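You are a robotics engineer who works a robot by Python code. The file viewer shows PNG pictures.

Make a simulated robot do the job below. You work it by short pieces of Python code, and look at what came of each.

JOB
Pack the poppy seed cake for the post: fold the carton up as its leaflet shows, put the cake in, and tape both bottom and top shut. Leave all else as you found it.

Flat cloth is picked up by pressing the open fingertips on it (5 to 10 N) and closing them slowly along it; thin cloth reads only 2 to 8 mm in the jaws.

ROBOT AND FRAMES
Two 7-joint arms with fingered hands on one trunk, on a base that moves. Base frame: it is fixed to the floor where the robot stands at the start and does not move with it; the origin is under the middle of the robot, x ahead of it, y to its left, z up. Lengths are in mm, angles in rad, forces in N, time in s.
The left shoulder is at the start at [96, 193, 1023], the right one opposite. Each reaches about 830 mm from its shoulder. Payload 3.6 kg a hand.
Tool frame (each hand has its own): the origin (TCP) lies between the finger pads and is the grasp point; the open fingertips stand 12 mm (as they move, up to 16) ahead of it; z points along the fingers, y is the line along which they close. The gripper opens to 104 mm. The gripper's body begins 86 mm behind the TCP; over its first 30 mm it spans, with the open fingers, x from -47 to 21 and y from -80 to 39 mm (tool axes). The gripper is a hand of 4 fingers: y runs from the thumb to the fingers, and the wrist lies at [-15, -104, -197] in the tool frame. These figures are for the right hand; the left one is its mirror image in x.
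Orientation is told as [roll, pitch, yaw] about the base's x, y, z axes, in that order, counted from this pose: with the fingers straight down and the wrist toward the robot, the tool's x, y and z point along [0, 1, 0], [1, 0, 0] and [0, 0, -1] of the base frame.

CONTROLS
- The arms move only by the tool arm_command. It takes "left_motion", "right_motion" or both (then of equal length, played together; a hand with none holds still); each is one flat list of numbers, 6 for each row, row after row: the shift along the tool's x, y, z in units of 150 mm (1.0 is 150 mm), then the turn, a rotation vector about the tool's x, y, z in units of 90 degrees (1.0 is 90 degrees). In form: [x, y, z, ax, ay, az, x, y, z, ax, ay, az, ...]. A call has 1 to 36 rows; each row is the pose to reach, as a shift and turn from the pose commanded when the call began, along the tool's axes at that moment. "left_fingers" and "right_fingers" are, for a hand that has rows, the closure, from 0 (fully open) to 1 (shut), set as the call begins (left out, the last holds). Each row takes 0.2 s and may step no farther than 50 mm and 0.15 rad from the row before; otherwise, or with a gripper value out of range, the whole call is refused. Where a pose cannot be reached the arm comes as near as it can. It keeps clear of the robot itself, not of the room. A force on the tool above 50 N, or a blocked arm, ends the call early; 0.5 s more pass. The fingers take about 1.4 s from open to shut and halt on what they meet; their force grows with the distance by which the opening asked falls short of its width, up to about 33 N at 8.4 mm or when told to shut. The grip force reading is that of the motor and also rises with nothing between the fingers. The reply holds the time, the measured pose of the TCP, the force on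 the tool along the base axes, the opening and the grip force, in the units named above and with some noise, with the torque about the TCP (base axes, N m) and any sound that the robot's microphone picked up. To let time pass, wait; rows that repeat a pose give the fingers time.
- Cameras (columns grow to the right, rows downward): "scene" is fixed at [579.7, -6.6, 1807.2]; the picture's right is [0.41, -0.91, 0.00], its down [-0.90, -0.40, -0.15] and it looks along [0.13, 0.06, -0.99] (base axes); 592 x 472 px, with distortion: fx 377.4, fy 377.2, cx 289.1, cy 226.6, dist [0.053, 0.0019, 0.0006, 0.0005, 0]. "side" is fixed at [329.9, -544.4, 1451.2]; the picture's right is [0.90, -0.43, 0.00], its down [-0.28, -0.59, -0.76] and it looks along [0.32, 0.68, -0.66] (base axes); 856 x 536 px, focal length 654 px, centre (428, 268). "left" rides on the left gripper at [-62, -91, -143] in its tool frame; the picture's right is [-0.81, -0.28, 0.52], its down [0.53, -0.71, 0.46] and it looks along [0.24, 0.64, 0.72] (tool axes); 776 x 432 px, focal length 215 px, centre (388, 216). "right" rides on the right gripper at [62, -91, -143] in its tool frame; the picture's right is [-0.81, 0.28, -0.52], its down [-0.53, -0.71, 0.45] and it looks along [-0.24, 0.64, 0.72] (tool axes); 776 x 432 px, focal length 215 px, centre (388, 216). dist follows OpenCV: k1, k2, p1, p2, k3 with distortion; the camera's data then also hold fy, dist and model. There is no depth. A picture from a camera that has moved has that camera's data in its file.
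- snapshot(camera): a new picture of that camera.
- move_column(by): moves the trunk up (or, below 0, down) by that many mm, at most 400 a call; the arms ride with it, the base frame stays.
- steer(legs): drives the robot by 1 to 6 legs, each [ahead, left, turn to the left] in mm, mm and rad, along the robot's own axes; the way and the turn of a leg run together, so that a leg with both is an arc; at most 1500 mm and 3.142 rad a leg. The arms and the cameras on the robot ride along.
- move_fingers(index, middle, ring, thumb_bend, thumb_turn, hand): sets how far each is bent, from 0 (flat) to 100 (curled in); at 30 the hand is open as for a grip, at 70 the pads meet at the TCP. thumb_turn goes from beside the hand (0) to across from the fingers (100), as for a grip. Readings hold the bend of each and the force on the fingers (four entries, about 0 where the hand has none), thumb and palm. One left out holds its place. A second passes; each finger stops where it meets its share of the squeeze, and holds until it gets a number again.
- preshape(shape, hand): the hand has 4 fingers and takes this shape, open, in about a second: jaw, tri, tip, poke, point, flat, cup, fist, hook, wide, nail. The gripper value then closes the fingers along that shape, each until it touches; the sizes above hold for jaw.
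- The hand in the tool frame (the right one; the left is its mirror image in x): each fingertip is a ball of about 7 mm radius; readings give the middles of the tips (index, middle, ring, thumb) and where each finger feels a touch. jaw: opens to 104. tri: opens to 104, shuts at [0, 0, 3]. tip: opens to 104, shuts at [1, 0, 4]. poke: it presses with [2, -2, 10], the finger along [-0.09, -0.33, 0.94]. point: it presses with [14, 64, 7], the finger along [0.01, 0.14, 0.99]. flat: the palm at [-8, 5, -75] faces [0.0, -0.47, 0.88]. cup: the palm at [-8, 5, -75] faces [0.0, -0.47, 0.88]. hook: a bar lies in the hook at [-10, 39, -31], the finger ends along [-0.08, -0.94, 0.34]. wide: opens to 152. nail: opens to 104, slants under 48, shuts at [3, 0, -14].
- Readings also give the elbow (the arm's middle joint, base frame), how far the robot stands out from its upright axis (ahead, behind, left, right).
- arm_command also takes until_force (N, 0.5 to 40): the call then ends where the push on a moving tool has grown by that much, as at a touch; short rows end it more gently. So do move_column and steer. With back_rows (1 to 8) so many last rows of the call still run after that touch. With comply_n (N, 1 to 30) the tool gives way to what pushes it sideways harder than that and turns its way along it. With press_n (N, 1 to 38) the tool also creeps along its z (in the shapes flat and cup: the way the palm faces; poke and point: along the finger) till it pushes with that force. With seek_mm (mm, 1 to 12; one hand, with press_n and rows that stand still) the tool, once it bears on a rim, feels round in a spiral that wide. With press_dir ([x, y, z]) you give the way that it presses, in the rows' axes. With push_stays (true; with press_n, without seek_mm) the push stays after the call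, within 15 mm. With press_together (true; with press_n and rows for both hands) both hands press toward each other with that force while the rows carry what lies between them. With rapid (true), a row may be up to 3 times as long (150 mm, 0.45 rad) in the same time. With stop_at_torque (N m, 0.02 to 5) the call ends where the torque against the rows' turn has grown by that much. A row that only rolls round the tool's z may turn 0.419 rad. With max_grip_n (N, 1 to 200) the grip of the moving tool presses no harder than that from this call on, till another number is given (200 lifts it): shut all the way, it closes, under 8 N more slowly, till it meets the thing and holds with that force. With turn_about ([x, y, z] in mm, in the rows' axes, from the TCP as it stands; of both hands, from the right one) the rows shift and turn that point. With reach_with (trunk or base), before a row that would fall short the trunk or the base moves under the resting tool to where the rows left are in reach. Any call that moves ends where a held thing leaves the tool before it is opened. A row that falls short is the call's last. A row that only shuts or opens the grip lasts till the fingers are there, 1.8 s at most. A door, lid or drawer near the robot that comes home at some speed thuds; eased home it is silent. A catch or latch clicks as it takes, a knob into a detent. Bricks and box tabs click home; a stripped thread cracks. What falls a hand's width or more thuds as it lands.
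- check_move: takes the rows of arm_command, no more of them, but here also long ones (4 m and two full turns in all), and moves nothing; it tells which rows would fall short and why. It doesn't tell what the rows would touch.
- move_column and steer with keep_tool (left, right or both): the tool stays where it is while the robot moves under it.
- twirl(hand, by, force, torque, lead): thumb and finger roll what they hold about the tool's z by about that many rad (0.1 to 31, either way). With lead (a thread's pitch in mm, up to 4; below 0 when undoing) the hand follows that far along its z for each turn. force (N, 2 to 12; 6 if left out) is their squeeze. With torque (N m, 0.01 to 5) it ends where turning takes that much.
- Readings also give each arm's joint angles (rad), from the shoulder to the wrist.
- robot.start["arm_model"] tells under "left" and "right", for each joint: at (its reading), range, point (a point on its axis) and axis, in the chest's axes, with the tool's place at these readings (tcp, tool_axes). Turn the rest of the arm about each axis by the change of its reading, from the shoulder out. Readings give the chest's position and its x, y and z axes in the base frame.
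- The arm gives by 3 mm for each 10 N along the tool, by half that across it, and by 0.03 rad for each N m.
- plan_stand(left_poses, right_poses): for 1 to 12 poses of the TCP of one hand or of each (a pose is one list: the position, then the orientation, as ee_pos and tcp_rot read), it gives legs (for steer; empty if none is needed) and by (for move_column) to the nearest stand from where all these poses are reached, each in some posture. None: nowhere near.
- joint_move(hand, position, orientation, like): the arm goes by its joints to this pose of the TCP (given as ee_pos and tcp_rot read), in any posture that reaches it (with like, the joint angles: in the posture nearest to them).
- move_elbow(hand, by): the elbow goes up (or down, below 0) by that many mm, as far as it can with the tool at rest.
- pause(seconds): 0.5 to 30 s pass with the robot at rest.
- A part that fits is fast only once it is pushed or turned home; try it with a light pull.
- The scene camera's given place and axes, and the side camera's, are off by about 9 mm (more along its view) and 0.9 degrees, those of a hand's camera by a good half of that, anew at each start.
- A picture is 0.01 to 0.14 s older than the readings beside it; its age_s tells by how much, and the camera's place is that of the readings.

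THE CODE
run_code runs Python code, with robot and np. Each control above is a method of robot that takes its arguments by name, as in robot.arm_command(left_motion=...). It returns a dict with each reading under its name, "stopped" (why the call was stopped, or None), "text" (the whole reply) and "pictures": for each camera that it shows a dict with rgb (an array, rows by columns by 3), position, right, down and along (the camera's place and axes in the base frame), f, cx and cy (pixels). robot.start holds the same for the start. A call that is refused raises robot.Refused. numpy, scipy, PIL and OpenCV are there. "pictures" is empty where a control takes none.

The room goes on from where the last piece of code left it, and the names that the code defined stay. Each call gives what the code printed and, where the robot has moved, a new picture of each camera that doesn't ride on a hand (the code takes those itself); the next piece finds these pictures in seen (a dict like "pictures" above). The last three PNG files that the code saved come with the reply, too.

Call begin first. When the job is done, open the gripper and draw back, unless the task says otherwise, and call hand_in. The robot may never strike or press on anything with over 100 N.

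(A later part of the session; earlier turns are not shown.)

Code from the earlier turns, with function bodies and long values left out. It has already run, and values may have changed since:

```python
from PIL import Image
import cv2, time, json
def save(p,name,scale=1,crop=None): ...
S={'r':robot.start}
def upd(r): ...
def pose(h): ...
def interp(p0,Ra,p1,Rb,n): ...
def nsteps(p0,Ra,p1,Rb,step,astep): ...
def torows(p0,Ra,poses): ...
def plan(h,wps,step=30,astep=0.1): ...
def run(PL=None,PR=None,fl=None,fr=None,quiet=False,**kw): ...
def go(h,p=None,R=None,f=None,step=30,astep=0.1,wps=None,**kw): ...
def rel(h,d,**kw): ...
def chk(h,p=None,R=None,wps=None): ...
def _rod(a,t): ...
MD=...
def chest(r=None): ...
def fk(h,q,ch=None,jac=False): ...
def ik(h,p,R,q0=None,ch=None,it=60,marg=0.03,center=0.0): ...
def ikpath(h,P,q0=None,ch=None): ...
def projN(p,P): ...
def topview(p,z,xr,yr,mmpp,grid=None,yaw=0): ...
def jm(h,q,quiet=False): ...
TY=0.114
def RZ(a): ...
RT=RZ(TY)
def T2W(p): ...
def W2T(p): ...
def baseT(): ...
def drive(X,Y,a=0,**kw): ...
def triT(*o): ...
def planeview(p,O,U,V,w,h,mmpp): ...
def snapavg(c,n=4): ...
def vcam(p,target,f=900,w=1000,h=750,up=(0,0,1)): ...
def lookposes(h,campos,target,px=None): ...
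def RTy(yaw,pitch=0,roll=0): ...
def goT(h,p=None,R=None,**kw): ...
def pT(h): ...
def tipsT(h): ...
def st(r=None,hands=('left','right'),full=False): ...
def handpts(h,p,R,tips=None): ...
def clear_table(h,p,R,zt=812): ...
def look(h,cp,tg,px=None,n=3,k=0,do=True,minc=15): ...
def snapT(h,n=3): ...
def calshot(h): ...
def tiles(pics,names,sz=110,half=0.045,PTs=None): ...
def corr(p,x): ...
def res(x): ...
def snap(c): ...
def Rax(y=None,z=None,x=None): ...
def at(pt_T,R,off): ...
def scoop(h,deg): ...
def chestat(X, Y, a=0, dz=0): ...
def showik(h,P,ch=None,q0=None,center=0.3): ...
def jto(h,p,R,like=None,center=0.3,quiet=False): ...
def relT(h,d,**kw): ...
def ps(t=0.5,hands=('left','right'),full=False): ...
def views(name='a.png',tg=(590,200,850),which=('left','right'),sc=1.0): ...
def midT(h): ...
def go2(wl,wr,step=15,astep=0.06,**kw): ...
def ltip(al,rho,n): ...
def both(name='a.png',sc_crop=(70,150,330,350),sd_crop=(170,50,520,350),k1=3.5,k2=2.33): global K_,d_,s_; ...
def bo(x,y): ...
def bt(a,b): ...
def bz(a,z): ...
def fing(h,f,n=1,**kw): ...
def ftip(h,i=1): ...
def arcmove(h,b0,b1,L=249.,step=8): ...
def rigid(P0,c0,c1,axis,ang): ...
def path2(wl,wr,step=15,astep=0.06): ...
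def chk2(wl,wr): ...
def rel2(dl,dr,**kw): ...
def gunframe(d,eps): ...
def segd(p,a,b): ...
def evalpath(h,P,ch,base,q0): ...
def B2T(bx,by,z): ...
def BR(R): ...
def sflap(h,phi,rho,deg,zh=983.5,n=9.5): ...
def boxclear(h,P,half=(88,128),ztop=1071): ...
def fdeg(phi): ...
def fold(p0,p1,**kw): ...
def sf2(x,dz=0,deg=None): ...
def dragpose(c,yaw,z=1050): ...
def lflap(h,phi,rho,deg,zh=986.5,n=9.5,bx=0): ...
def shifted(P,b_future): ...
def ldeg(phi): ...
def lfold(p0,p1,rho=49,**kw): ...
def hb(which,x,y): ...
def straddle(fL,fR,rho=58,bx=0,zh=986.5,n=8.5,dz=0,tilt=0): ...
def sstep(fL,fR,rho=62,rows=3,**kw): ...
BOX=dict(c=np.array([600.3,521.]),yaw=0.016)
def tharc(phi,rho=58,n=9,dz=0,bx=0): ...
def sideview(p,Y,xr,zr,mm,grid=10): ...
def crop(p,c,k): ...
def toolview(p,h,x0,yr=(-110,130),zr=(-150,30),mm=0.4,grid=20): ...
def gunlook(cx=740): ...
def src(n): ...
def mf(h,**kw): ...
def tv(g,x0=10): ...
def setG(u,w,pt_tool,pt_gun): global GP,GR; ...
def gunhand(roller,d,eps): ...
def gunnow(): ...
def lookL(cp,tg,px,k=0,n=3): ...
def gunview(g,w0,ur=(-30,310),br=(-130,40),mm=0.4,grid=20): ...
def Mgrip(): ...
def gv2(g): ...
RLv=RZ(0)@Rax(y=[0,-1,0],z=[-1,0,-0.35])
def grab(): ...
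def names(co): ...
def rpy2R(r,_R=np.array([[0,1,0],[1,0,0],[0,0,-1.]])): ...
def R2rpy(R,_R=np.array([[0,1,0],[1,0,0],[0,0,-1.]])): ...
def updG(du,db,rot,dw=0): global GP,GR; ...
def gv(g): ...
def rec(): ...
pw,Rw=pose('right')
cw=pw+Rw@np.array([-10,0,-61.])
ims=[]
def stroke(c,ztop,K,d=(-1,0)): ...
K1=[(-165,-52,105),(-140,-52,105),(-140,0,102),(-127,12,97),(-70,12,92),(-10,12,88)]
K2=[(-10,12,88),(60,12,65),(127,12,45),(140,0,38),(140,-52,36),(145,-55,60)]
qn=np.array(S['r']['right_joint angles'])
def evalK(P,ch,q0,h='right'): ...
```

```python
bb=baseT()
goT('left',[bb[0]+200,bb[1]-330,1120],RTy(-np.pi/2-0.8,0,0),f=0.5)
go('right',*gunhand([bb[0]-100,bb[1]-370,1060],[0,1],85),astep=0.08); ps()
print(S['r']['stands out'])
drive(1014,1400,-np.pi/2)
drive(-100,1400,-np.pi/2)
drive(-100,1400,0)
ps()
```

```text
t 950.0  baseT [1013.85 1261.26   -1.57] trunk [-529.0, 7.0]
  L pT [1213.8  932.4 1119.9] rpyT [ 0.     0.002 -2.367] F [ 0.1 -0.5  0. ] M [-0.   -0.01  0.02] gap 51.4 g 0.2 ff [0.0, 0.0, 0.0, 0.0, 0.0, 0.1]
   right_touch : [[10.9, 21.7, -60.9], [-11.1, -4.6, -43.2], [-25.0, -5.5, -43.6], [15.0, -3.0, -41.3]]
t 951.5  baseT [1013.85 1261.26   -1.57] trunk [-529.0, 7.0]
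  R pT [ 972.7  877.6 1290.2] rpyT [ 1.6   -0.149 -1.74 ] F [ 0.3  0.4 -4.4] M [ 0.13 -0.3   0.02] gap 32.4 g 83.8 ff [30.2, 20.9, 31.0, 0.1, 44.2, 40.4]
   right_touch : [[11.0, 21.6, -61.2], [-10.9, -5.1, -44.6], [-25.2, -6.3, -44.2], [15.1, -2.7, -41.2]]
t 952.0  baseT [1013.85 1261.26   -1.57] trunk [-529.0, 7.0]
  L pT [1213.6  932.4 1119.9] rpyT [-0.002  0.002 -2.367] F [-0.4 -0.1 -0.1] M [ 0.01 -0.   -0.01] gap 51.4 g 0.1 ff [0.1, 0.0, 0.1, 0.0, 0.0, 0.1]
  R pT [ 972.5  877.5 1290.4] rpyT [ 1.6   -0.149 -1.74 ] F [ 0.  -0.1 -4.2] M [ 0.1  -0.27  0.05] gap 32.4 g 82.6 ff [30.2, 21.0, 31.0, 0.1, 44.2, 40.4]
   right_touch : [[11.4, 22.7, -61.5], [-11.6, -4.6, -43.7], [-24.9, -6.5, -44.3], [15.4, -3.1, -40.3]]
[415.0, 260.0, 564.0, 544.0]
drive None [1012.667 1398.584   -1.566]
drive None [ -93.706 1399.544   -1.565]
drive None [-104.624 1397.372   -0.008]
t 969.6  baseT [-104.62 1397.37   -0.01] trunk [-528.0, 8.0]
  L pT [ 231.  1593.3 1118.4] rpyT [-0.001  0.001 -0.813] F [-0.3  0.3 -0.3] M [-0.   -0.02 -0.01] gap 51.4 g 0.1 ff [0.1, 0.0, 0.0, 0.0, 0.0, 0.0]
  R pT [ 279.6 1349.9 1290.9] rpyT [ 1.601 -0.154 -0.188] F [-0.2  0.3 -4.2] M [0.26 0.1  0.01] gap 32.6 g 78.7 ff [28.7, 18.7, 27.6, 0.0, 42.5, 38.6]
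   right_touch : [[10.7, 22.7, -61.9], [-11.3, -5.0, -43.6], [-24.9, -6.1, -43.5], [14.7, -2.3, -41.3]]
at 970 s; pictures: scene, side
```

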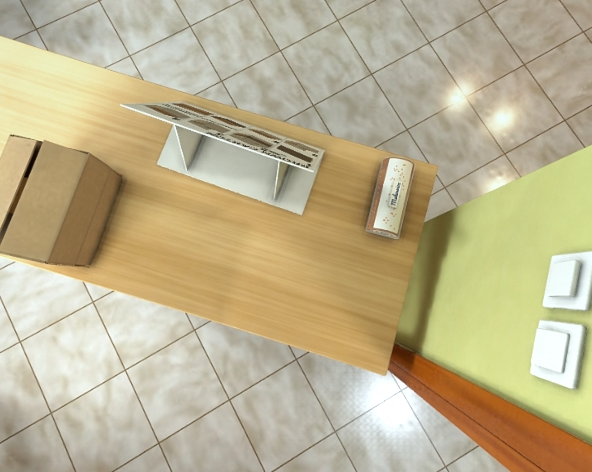

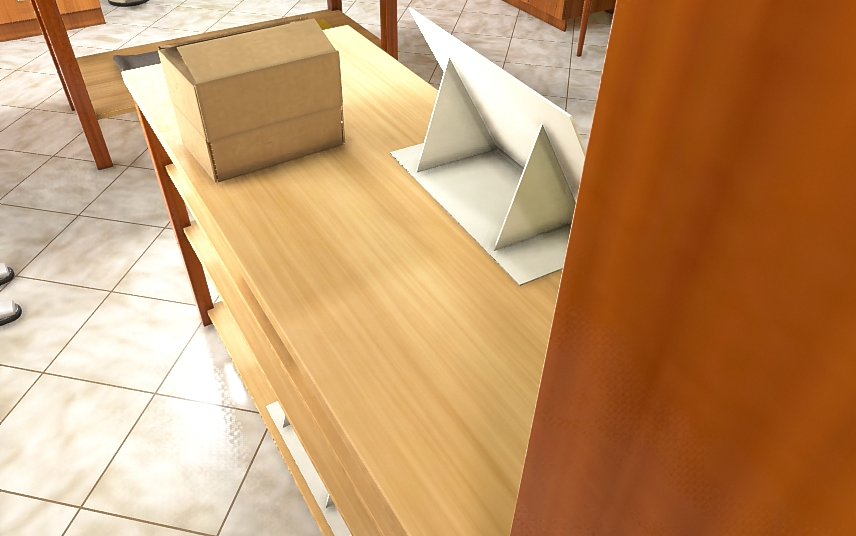

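```python
drive(-60,590,0); drive(30,590,0)
ps()
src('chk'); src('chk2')
W=stroke((598.5,518.5),989.3,K2)
print(chk('right',wps=[gunhand([600,518,1090],[-1,0],88)]+W))
BOX and print(BOX)
```

```text
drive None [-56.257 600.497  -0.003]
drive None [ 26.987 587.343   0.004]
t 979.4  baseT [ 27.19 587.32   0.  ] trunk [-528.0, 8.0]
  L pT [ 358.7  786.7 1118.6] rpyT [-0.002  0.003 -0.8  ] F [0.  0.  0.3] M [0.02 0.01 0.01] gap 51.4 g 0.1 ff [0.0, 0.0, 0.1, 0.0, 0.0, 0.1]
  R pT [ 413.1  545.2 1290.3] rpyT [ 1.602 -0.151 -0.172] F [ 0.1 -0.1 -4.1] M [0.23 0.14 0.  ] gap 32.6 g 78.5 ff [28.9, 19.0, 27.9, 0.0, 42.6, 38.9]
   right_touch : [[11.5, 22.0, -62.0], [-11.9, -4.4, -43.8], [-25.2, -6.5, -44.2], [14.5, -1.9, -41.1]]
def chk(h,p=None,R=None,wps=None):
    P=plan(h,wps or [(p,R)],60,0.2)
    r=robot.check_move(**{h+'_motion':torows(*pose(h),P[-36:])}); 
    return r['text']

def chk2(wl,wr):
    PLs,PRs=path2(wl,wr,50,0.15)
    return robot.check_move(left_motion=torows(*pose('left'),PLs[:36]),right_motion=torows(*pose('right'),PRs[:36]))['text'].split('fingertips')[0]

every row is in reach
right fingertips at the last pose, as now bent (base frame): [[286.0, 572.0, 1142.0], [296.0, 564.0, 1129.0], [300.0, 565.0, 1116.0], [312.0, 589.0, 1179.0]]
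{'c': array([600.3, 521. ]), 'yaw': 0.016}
at 979 s; pictures: scene, side
```

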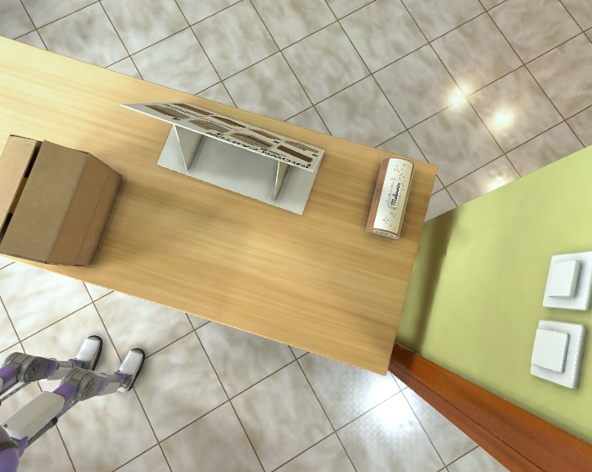

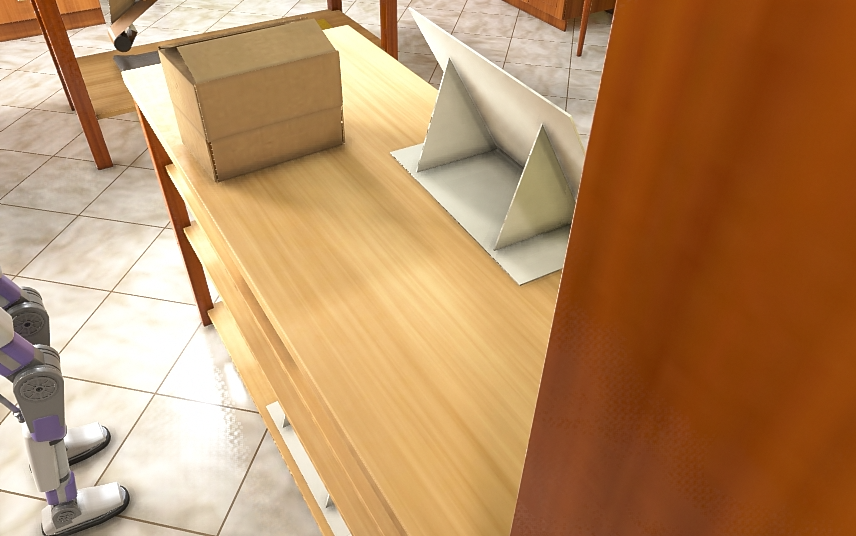

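```python
go('right',*gunhand([400,420,1095],[-1,0],90),astep=0.08,quiet=True)
drive(170,590,0)
RS=Rax(y=[0.016,-1,0],z=[0,0,-1])
print(chk('left',T2W([508,518,1070]),RS)[:200])
go('right',*gunhand([640,440,1095],[-1,0],92),astep=0.08,quiet=True)
goT('left',[508,518,1075],RS,f=0.5); ps(full=True)
g=snapavg('left',3); save(g,'a.png')
im=topview(g,1034,(440,760),(400,640),0.4,20,TY); Image.fromarray(im).save('b.png')
```

```text
drive None [172.328 590.832  -0.003]
every row is in reach
left fingertips at the last pose, as now bent (base frame): [[445.0, 539.0, 1065.0], [461.0, 541.0, 1065.0], [478.0, 542.0, 1068.0], [442.0, 605.0, 1066.0]]
t 986.3  baseT [172.53 590.81  -0.  ] trunk [-528.0, 8.0]
  L pT [ 508.9  518.8 1071. ] rpyT [ 0.003  0.006 -1.553] F [0.1 1.2 0.6] M [-0.03  0.02  0.01] gap 51.4 g 0.0 ff [0.1, 0.0, 0.0, 0.0, 0.1, 0.0]
   right_touch : [[10.5, 21.6, -61.7], [-10.8, -5.0, -43.7], [-24.9, -5.9, -44.0], [15.0, -2.3, -41.4]]
t 986.8  baseT [172.53 590.81  -0.  ] trunk [-528.0, 8.0]
  L pT [ 509.   518.8 1071.1] rpyT [ 0.003  0.004 -1.553] F [-0.3 -0.1  0.5] M [ 0.01 -0.    0.02] gap 51.4 g 0.1 ff [0.0, 0.0, 0.1, 0.0, 0.0, 0.1]
     q [1.1, 0.358, -0.988, 1.986, 1.237, -1.433, -0.187] elbowT [ 436.  871. 1146.] tips [[-6.6, 33.1, 3.4], [10.6, 33.7, 4.5], [27.9, 33.5, 1.5], [0.1, -33.0, 3.1]] [50.0, 50.0, 50.0, 50.0, 100.0]
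  R pT [ 683.9  501.3 1321. ] rpyT [ 1.581 -0.029 -0.168] F [-0.1  0.1 -4.3] M [ 0.27  0.07 -0.01] gap 32.6 g 77.8 ff [28.1, 18.8, 28.0, 0.1, 42.6, 38.6]
     q [1.765, 1.14, -1.644, 1.995, 2.517, 0.113, 0.609] elbowT [ 337.  128. 1312.] tips [[4.5, -12.1, -45.6], [-10.8, -11.5, -54.2], [-24.0, -13.7, -53.1], [19.6, 28.2, -23.4]] [92.0, 98.0, 95.0, 97.0, 81.0]
   right_touch : [[10.5, 22.5, -60.8], [-11.3, -4.9, -44.1], [-25.1, -6.6, -44.1], [15.5, -2.3, -40.2]]
at 987 s; pictures: scene, side, a.png, b.png
```

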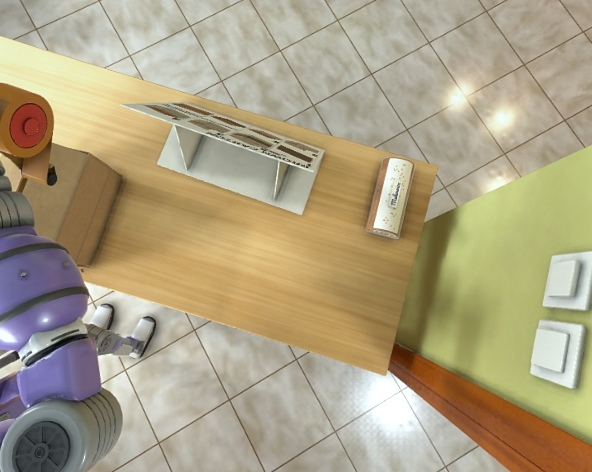

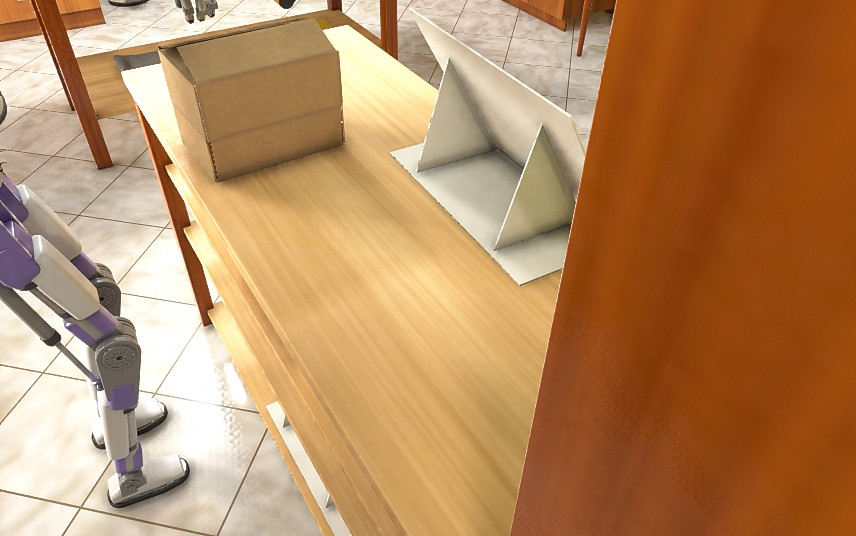

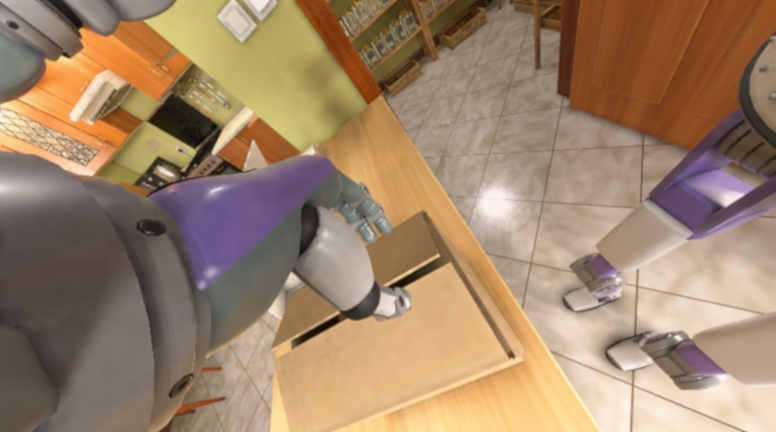

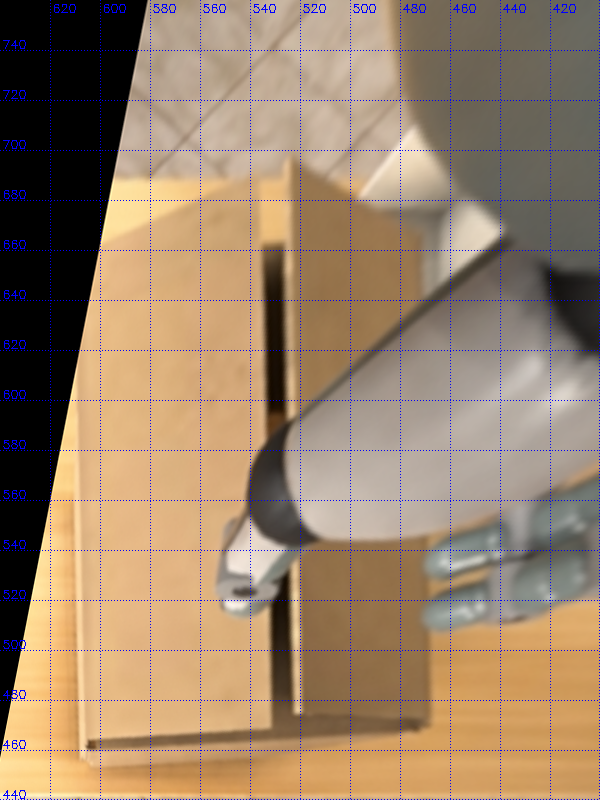

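```python
goT('left',[505,516.5,1035],RS,step=10,quiet=True)
for z in (1025,1015,1008,1004,1002):
    goT('left',[505,516.5,z],RS,step=3,quiet=True); r=upd(robot.pause(seconds=0.5))
    print(pT('left').round(1),(RT.T@np.array(r['left_mean force'])).round(1),r['left_finger forces'],r['left_finger_gap'])
    if r['left_mean force'][2]>11: break
g=snapavg('left',3); save(g,'a.png')
im=topview(g,989,(440,760),(400,640),0.4,20,TY); Image.fromarray(im).save('b.png')
```

```text
[ 508.5  516.4 1025.1] [-0.3  0.3  0. ] [0.0, 0.1, 0.0, 0.1, 0.0, 0.0] 51.4
[ 502.8  516.8 1016. ] [ 0.6 -0.9  2.5] [0.1, 1.4, 0.0, 0.0, 1.3, 0.0] 52.4
[ 503.5  515.5 1009.8] [-1.6  0.2  4.5] [0.1, 2.4, 0.0, 0.0, 1.8, 0.1] 51.7
[ 507.1  516.7 1004. ] [-1.2 -0.6  5.6] [0.1, 2.8, 0.1, 0.1, 2.6, 0.0] 52.2
[ 505.2  516.7 1002. ] [ 0.8 -1.1  6.3] [0.0, 2.4, 0.0, 0.0, 3.8, 0.0] 51.9
at 996 s; pictures: scene, side, a.png, b.png
```

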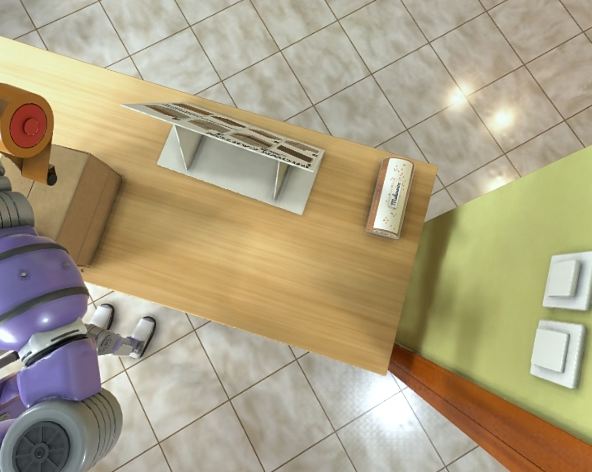

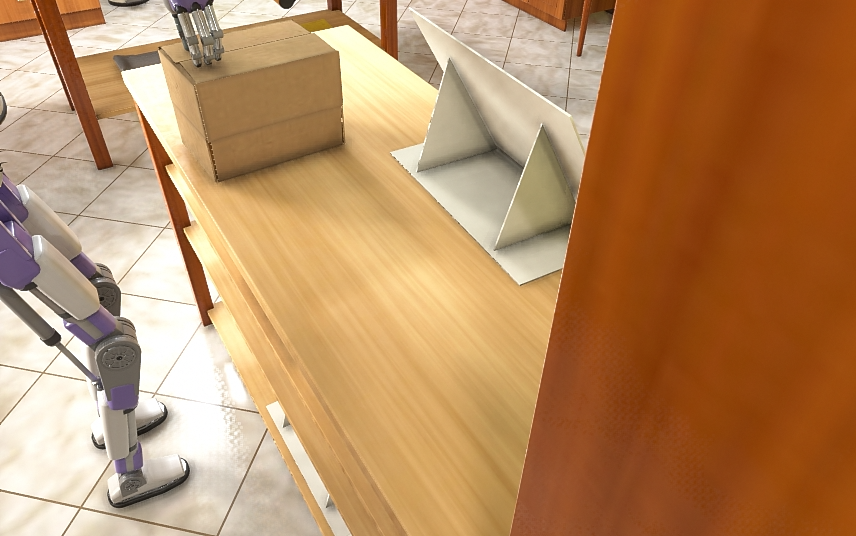

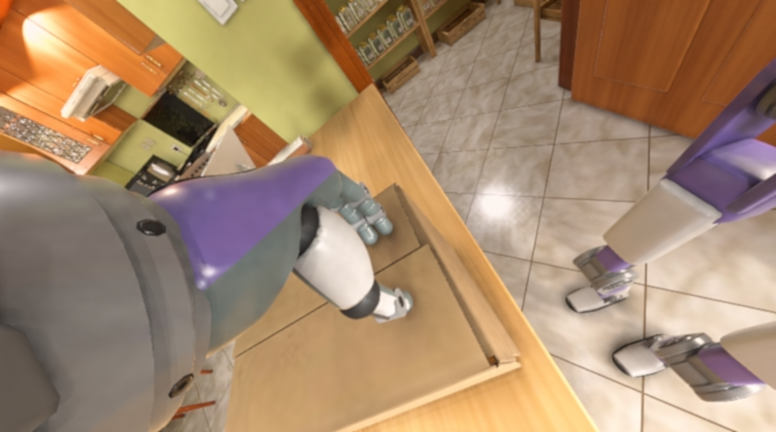

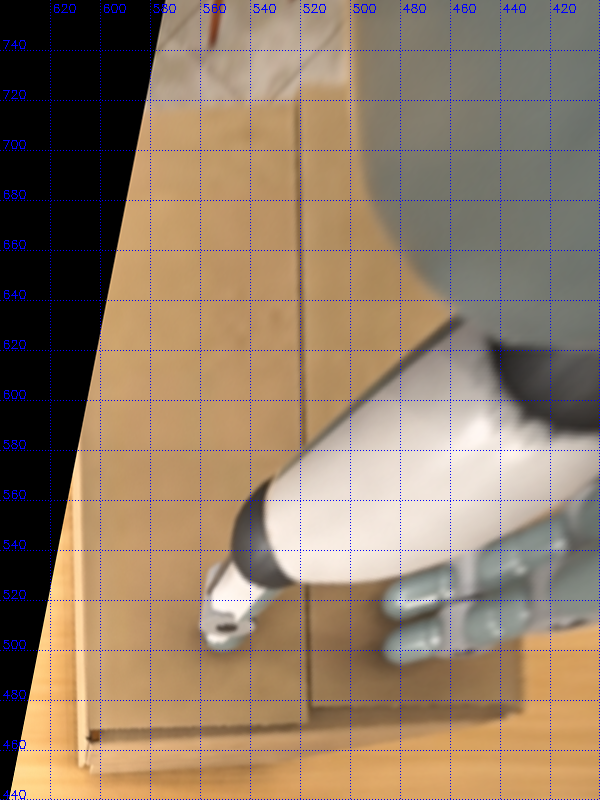

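```python
def Fl(h='left',t=0.5):
    r=upd(robot.pause(seconds=t)); print(h[0],pT(h).round(1),'F',(RT.T@np.array(r[h+'_mean force'])).round(1),'M',(RT.T@np.array(r[h+'_moment'])).round(2),r[h+'_finger forces']); return RT.T@np.array(r[h+'_mean force'])
def nudge(h,dT=(0,0,0),rz=0,n=3,**kw):
    p,R=pose(h); P=[(p+T2W(dT)*k/n,RZ(rz*k/n)@R) for k in range(1,n+1)]
    return run(**{('PL' if h=='left' else 'PR'):P},quiet=True,**kw)
nudge('left',(0,0,-1.5)); Fl()
nudge('left',rz=-0.1,n=6); Fl()
g=snapavg('left',3); save(g,'a.png')
im=topview(g,989,(440,760),(400,640),0.4,20,TY); Image.fromarray(im).save('b.png')
```

```text
l [ 505.6  517.4 1001.1] F [ 1.  -1.   7.7] M [ 0.03 -0.02 -0.05] [0.1, 3.4, 0.1, 0.1, 3.9, 0.0]
l [ 503.5  516.  1000.7] F [-0.8 -0.4  6.6] M [-0.   -0.02  0.05] [0.1, 3.5, 0.1, 0.0, 2.8, 0.0]
at 1000 s; pictures: scene, side, a.png, b.png
```

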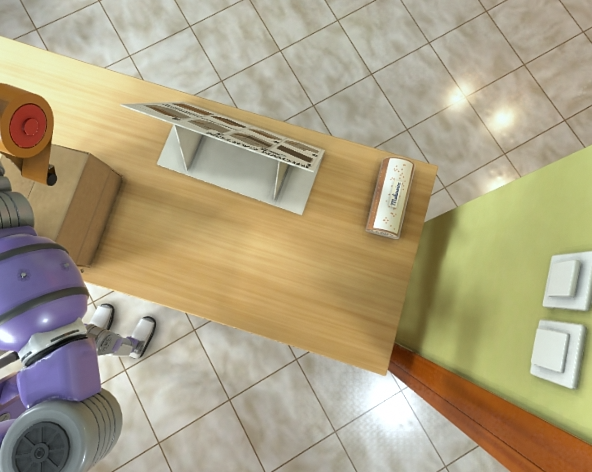

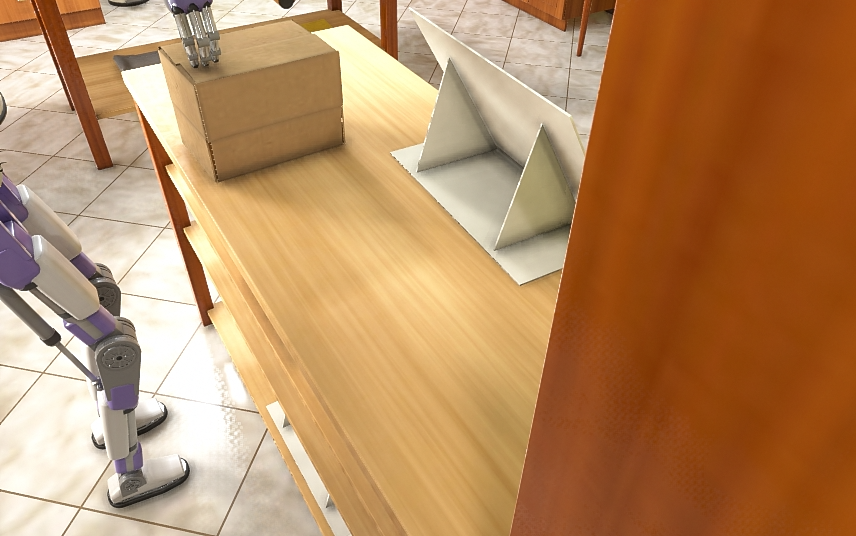

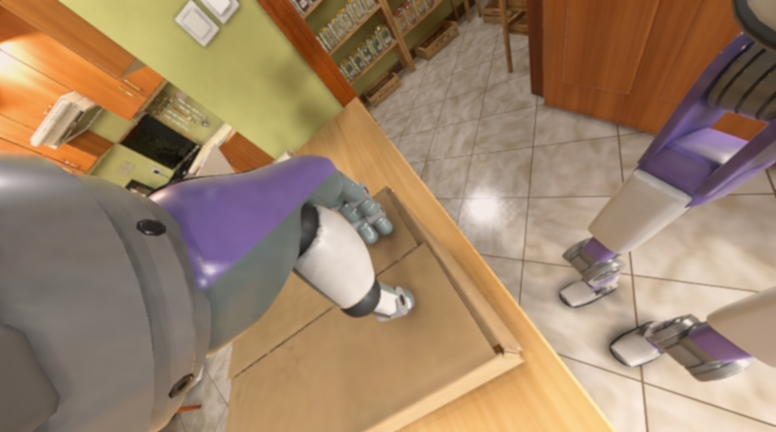

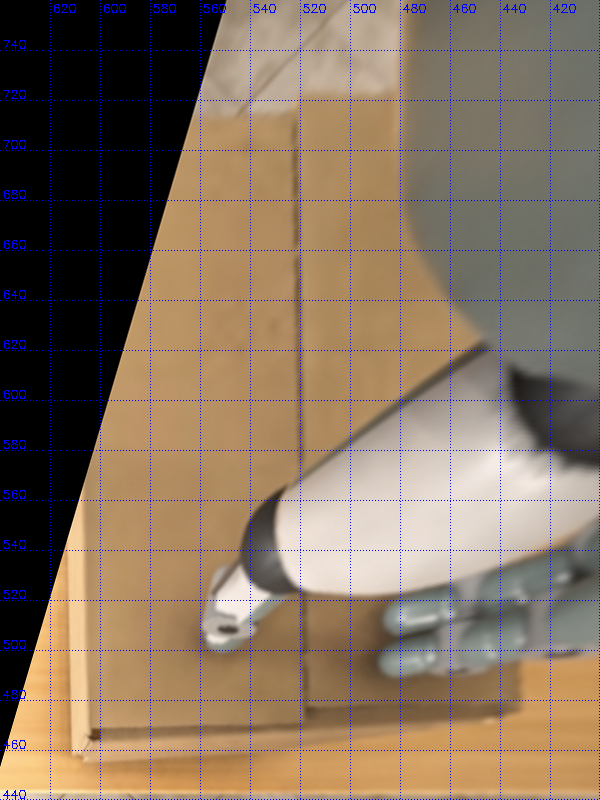

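```python
nudge('left',rz=0.1,n=6); Fl()
nudge('left',(0,0,-2.0)); Fl()
SY=0.017; SD=np.array([-np.cos(SY),-np.sin(SY)]); SC=np.array([596.,519.5]); ZT=989.3
def gp(s,z,e,lat=0): 
    return gunhand([SC[0]+s*SD[0]-lat*np.sin(SY),SC[1]+s*SD[1]+lat*np.cos(SY),ZT+z],SD,e)
def gs():
    r,Rg=gunnow(); v=r[:2]-SC; u=Rg[:,0]; d3=np.array([*SD,0])
    return np.array([v@SD, -v[0]*np.sin(SY)+v[1]*np.cos(SY), r[2]-ZT, np.degrees(np.arctan2(u[2],u@d3))])
W=[gp(-170,100,100),gp(-170,-48,103)]
showik('right',W+[gp(-140,-48,103),gp(-140,0,100),gp(-127,12,95),gp(-20,12,88)])
print(chk('right',wps=W+[gp(-140,-48,103),gp(-140,0,100),gp(-127,12,95),gp(-20,12,88)])[:300])
go('right',*W[0],astep=0.06,step=20); st(None,('right',),True)
```

```text
l [ 504.1  515.8 1001.9] F [ 1.8 -0.5  5.9] M [ 0.02  0.03 -0.01] [2.5, 0.0, 0.0, 0.0, 3.7, 0.1]
l [504.9 516.3 999.4] F [ 0.2  0.1 11.7] M [ 0.2   0.02 -0.05] [2.0, 1.3, 0.1, 0.0, 7.8, 0.0]
r err 0.0 0.0 q [ 1.42  0.5  -1.01  1.24  1.64 -0.4   1.2 ] elb [ 458.  270. 1237.] wr [ 704.  404. 1307.]
r err 0.0 0.0 q [ 1.05  0.24 -0.53  1.01  1.61 -0.57  0.66] elb [ 435.  337. 1134.] wr [ 716.  405. 1162.]
r err 0.0 0.0 q [ 0.95  0.31 -0.54  1.22  1.47 -0.55  0.85] elb [ 414.  317. 1113.] wr [ 686.  404. 1162.]
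r err 0.0 0.0 q [ 0.98  0.37 -0.56  1.36  1.36 -0.54  1.04] elb [ 416.  300. 1125.] wr [ 674.  404. 1207.]
r err 0.0 0.0 q [ 0.91  0.43 -0.56  1.54  1.27 -0.49  1.12] elb [ 399.  282. 1114.] wr [ 642.  403. 1212.]
r err 0.0 0.0 q [ 0.52  0.51 -0.39  2.12  0.9  -0.52  1.38] elb [ 305.  255. 1058.] wr [ 510.  401. 1201.]
every row is in reach
right fingertips at the last pose, as now bent (base frame): [[557.0, 604.0, 1233.0], [559.0, 595.0, 1217.0], [557.0, 595.0, 1204.0], [596.0, 623.0, 1251.0]]
t 1005.9  baseT [172.53 590.81  -0.  ] trunk [-528.0, 8.0]
  R pT [ 838.1  584.  1307.6] rpyT [ 1.558  0.106 -0.15 ] F [ 0.6  0.4 -4.3] M [ 0.27 -0.    0.04] gap 32.6 g 76.9 ff [27.3, 18.6, 28.1, 0.0, 42.5, 38.1]
   left_touch : [[-10.8, 34.9, 11.5], [8.4, 31.6, 11.8], None, [-4.1, -38.0, 11.6]]
   right_touch : [[10.9, 21.8, -60.9], [-11.6, -4.7, -44.0], [-26.3, -5.3, -44.1], [15.0, -2.4, -41.1]]
t 1005.9  baseT [172.53 590.81  -0.  ] trunk [-528.0, 8.0]
  R pT [ 838.1  584.  1307.6] rpyT [ 1.558  0.106 -0.15 ] F [ 0.6  0.4 -4.3] M [ 0.27 -0.    0.04] gap 32.6 g 76.9 ff [27.3, 18.6, 28.1, 0.0, 42.5, 38.1]
     q [1.705, 0.578, -1.546, 1.232, 2.538, -0.154, 0.66] elbowT [ 458.  252. 1304.] tips [[4.5, -12.1, -45.6], [-10.8, -11.5, -54.2], [-24.0, -13.7, -53.1], [19.6, 28.2, -23.4]] [92.0, 98.0, 95.0, 97.0, 81.0]
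   left_touch : [[-10.8, 34.9, 11.5], [8.4, 31.6, 11.8], None, [-4.1, -38.0, 11.6]]
   right_touch : [[10.9, 21.8, -60.9], [-11.6, -4.7, -44.0], [-26.3, -5.3, -44.1], [15.0, -2.4, -41.1]]
at 1006 s; pictures: scene, side
```

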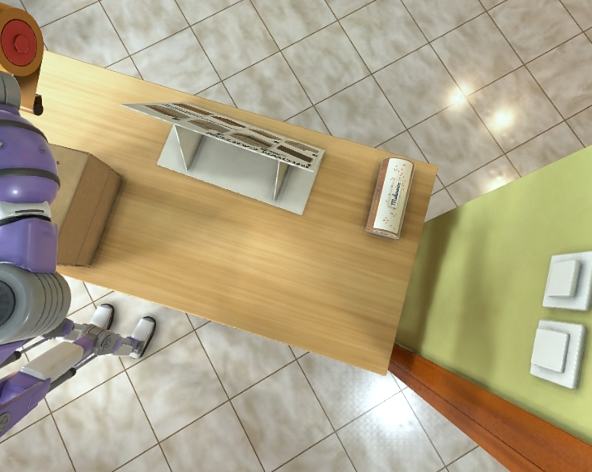

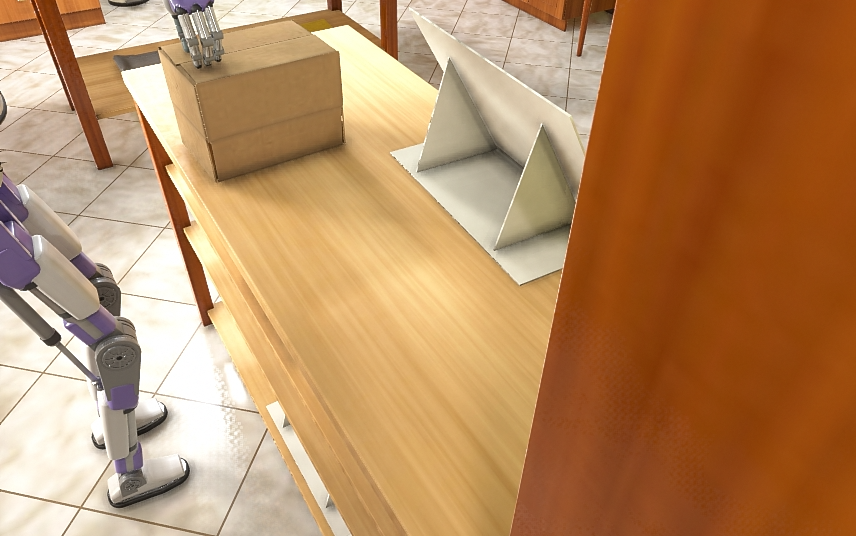

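```python
r=upd(robot.move_elbow(hand='right',by=-100)); print(r['stopped'],r['right_joint angles'],W2T(r['right_elbow']))
go('right',*gp(-170,10,100),step=15,quiet=True); Fl('right'); Fl('left'); print(gs())
g=snapavg('left',3); save(g,'a.png')
im=topview(g,989,(440,800),(400,640),0.4,20,TY); Image.fromarray(im).save('b.png')
def overlay(g,name,box,k=3):
    im=g['rgb'].astype(np.uint8); x0,y0,x1,y1=box; im=cv2.resize(im[y0:y1,x0:x1],None,fx=k,fy=k,interpolation=cv2.INTER_CUBIC)
    p,R=pose('right')
    def dr(P,col):
        u,v=projN(g,np.array(P)[None]); 
        for a_,b_ in zip(u[0],v[0]): cv2.circle(im,(int((a_-x0+0.5)*k),int((b_-y0+0.5)*k)),1,col,-1)
    th=np.linspace(0,2*np.pi,24)
    for w in (-25,25):
        dr([p+R@(GP+GR@np.array([12*np.cos(t),12*np.sin(t),w])) for t in th],(0,255,0))
    dr([p+R@(GP+GR@np.array([104+54*np.cos(t),-60+54*np.sin(t),25])) for t in np.linspace(0,2*np.pi,40)],(0,255,0))
    dr([T2W([SC[0]+s*SD[0],SC[1]+s*SD[1],ZT]) for s in np.linspace(-128,128,33)],(0,0,255))
    return im
sd=snapavg('side',3); sc=snapavg('scene',3)
Image.fromarray(np.hstack([overlay(sd,'',(150,0,380,200),3),overlay(sc,'',(0,30,160,230),3)])).save('c.png')
```

```text
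None [1.285, 0.398, -0.703, 1.237, 1.424, -0.576, 1.182] [ 459.002  291.177 1201.   ]
r [ 838.3  581.4 1217.8] F [-0.1  0.2 -4.1] M [ 0.22 -0.01 -0.02] [27.1, 18.6, 28.1, 0.1, 42.2, 35.4]
l [503.6 516.6 999.9] F [-0.8 -0.6 10. ] M [ 0.21  0.04 -0.07] [0.6, 1.7, 0.1, 0.0, 8.2, 0.1]
[-169.705   -0.905    9.793  100.006]
at 1010 s; pictures: scene, side, a.png, b.png, c.png
```

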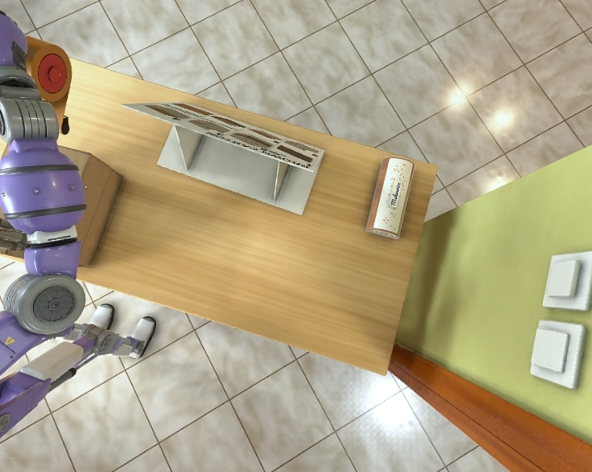

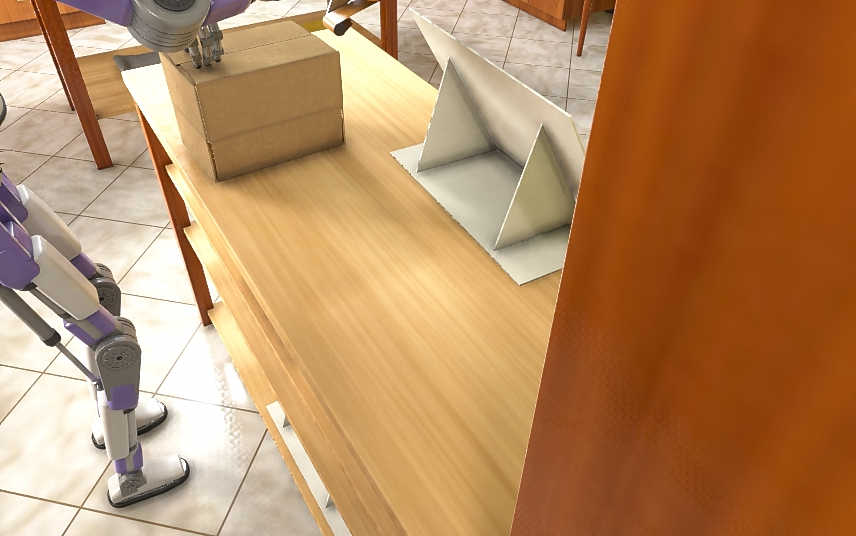

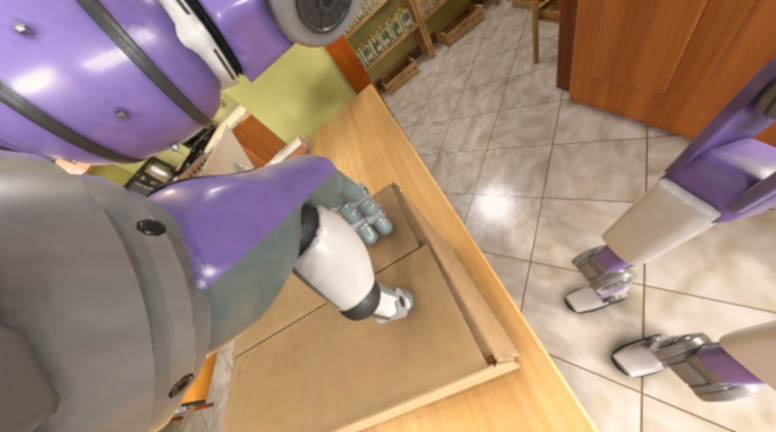

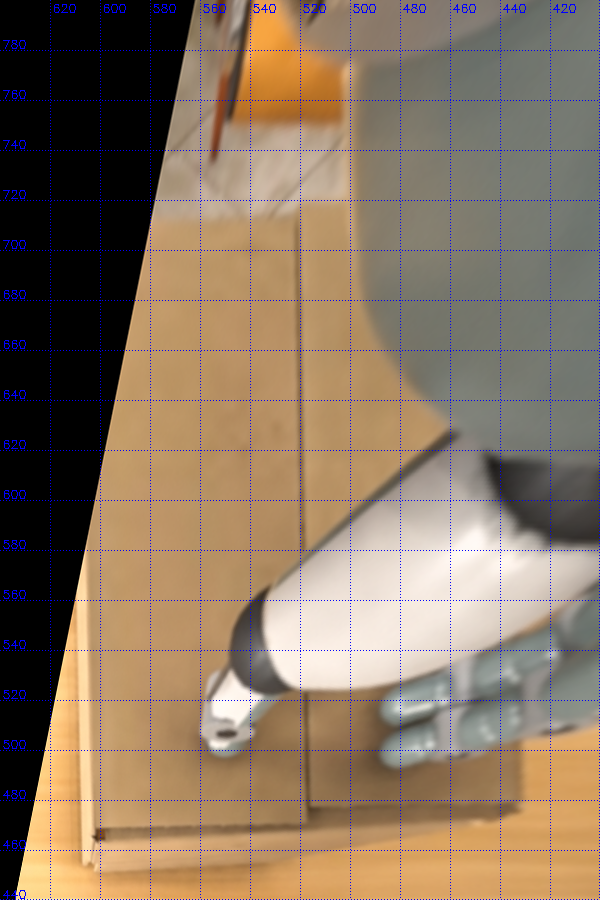

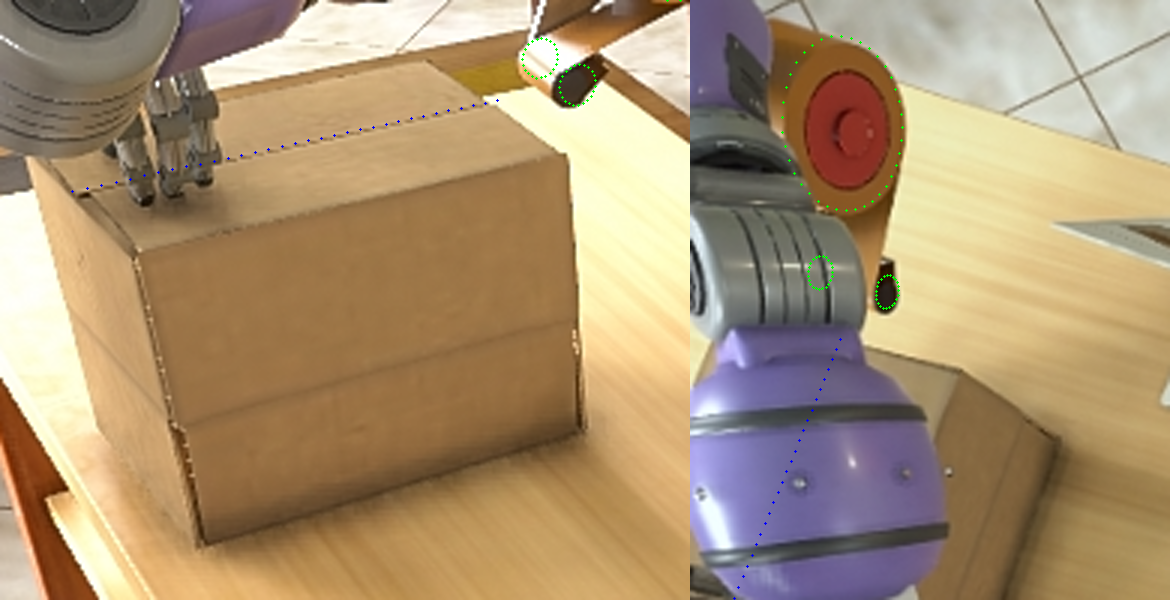

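```python
GW=np.array([0,0,-4.2])
def gf(t=0.5,pr=True):
    r=upd(robot.pause(seconds=t)); F=RT.T@np.array(r['right_mean force'])-GW; FL=RT.T@np.array(r['left_mean force'])
    d3=np.array([*SD,0]); l3=np.array([-np.sin(SY),np.cos(SY),0]); f=np.array([F@d3,F@l3,F[2]])
    snd=[l for l in r['text'].split('\n') if 'sound' in l.lower() or 'heard' in l.lower()]
    if pr: print('s,lat,z,e',gs().round(1),'Fgun(d,l,z)',f.round(1),'FL',FL.round(1),'g',r['right_gripper_force'],snd)
    return f
def gstep(s,z,e,lat=0,step=5,**kw):
    r=go('right',*gp(s,z,e,lat),step=step,astep=0.03,quiet=True,**kw)
    ex={k:v for k,v in r.items() if 'sound' in k}
    if r['stopped'] or ex: print('  ->',r['stopped'],ex)
    return gf()
gstep(-165,-48,103,step=12)
gstep(-148,-48,103)
f=gstep(-136,-48,103,step=2,until_force=2.0)
print(S['r']['text'])
```

```text
s,lat,z,e [-163.    -0.9  -47.4  103.1] Fgun(d,l,z) [0.3 0.  0. ] FL [-0.1 -0.9 10.1] g 76.0 []
s,lat,z,e [-148.1    0.1  -48.1  103. ] Fgun(d,l,z) [-0.  -0.2  0.2] FL [-0.1 -1.1 10.5] g 75.4 []
  -> stopped in row 7 (right hand): the force on the tool changed by as much as was asked; the commanded pose now lies on the row's line, as far along as the tool got {}
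s,lat,z,e [-141.6    0.2  -48.9  102.4] Fgun(d,l,z) [-1.1 -0.1  0.3] FL [-0.8  0.1  4.9] g 76.0 []
time: 1017.0
left_ee_pos: [441.1, 571.1, 1002.5]
left_tcp_rot: [0.002, -0.007, -1.44]
left_force: [-0.8, -0.6, 5.0]
left_mean force: [-0.77, -0.02, 4.91]
left_moment: [0.06, 0.04, 0.06]
left_finger_gap: 52.8
left_gripper_force: 0.2
left_shape: jaw
left_bend: [50.0, 50.0, 50.0, 49.0, 100.0]
left_finger forces: [0.0, 2.3, 0.0, 0.1, 2.8, 0.0]
left_fingertips: [[-5.8, 32.7, 4.3], [10.9, 32.2, 4.3], [27.9, 33.5, 1.5], [0.0, -34.8, 2.7]]
left_touch: [-, [7.9, 31.9, 11.8], -, [-3.8, -38.8, 12.2]]
left_joint angles: [0.972, 0.382, -1.059, 1.944, 1.131, -1.307, -0.281]
left_elbow: [309.1, 919.2, 1112.7]
right_ee_pos: [747.8, 672.4, 1155.7]
right_tcp_rot: [1.552, 0.151, -0.044]
right_force: [1.8, 0.3, -4.6]
right_mean force: [1.09, 0.0, -3.86]
right_moment: [0.31, -0.39, 0.14]
right_finger_gap: 32.6
right_gripper_force: 76.0
right_shape: fingers
right_bend: [93.0, 98.0, 95.0, 97.0, 81.0]
right_finger forces: [23.7, 18.2, 31.0, 0.1, 44.5, 35.2]
right_fingertips: [[4.5, -12.1, -45.6], [-10.8, -11.5, -54.2], [-23.5, -13.0, -54.1], [19.6, 28.2, -23.4]]
right_touch: [[11.0, 22.2, -60.4], [-11.6, -3.6, -43.9], [-29.3, 17.3, -47.0], [14.9, -2.2, -40.3]]
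right_joint angles: [0.988, 0.374, -0.658, 1.236, 1.559, -0.459, 0.862]
right_elbow: [378.5, 344.5, 1123.0]
trunk travel left (down, up): [-529.0, 8.0]
robot x, y, heading: [104.2, 606.6, 0.111]
stands out: [683.0, 260.0, 354.0, 366.0]
chest position: [93.8, 605.9, 1309.1]
chest axes: [[0.9823, 0.1079, -0.1531], [-0.1092, 0.994, 0.0], [0.1522, 0.0167, 0.9882]]
at 1017 s; pictures: scene, side
```

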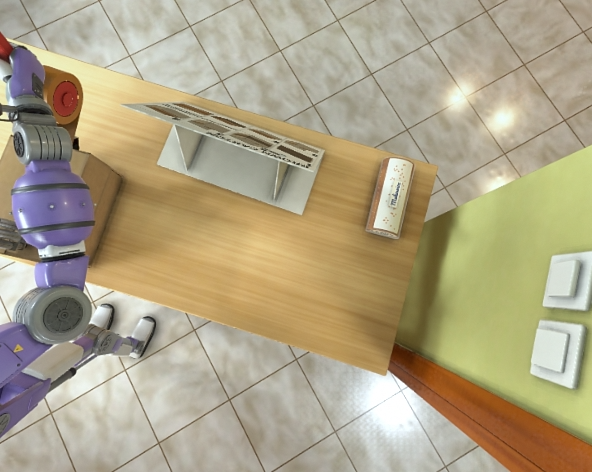

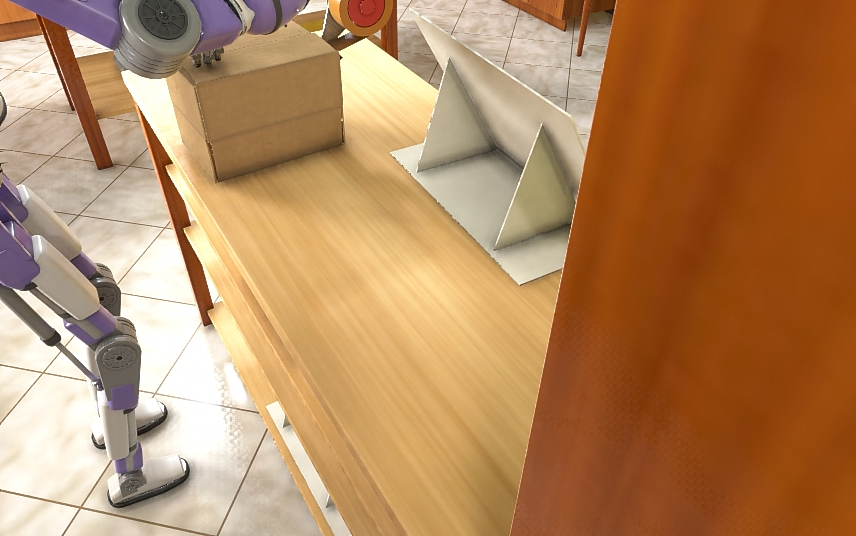

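```python
def holdL(target=10.5,n=3):
    for i in range(n):
        r=upd(robot.pause(seconds=0.5)); fz=r['left_mean force'][2]
        if abs(fz-target)<1.5: break
        nudge('left',(0,0,float(np.clip((fz-target)*0.45,-3,3))),n=2)
    Fl()
holdL()
f=gstep(-138,-48,103)
f=gstep(-135,-48,103)
f=gstep(-135,-41,103,step=3)
f=gstep(-135,-33,103,step=3)
g=snapavg('left',2); save(g,'a.png')
```

```text
l [504.5 514.8 999. ] F [-1.5  0.6  9. ] M [ 0.1   0.03 -0.04] [0.0, 3.6, 0.0, 0.0, 5.9, 0.1]
s,lat,z,e [-139.5    1.1  -48.9  102.5] Fgun(d,l,z) [-2.8  0.2  0.5] FL [-1.7  0.1  9.2] g 77.3 []
s,lat,z,e [-137.5   -0.8  -47.9  102.2] Fgun(d,l,z) [-4.   0.1  0.1] FL [-2.  -0.9  9.6] g 75.7 ['heard: rip']
s,lat,z,e [-134.6   -1.4  -41.6  103.2] Fgun(d,l,z) [-3.9  0.5  0.2] FL [-2.8 -0.7  9.5] g 78.3 []
s,lat,z,e [-134.5    2.   -31.6  103.2] Fgun(d,l,z) [-3.8  0.1 -0.1] FL [-1.6 -0.5  8.7] g 78.5 []
at 1026 s; pictures: scene, side, a.png
```

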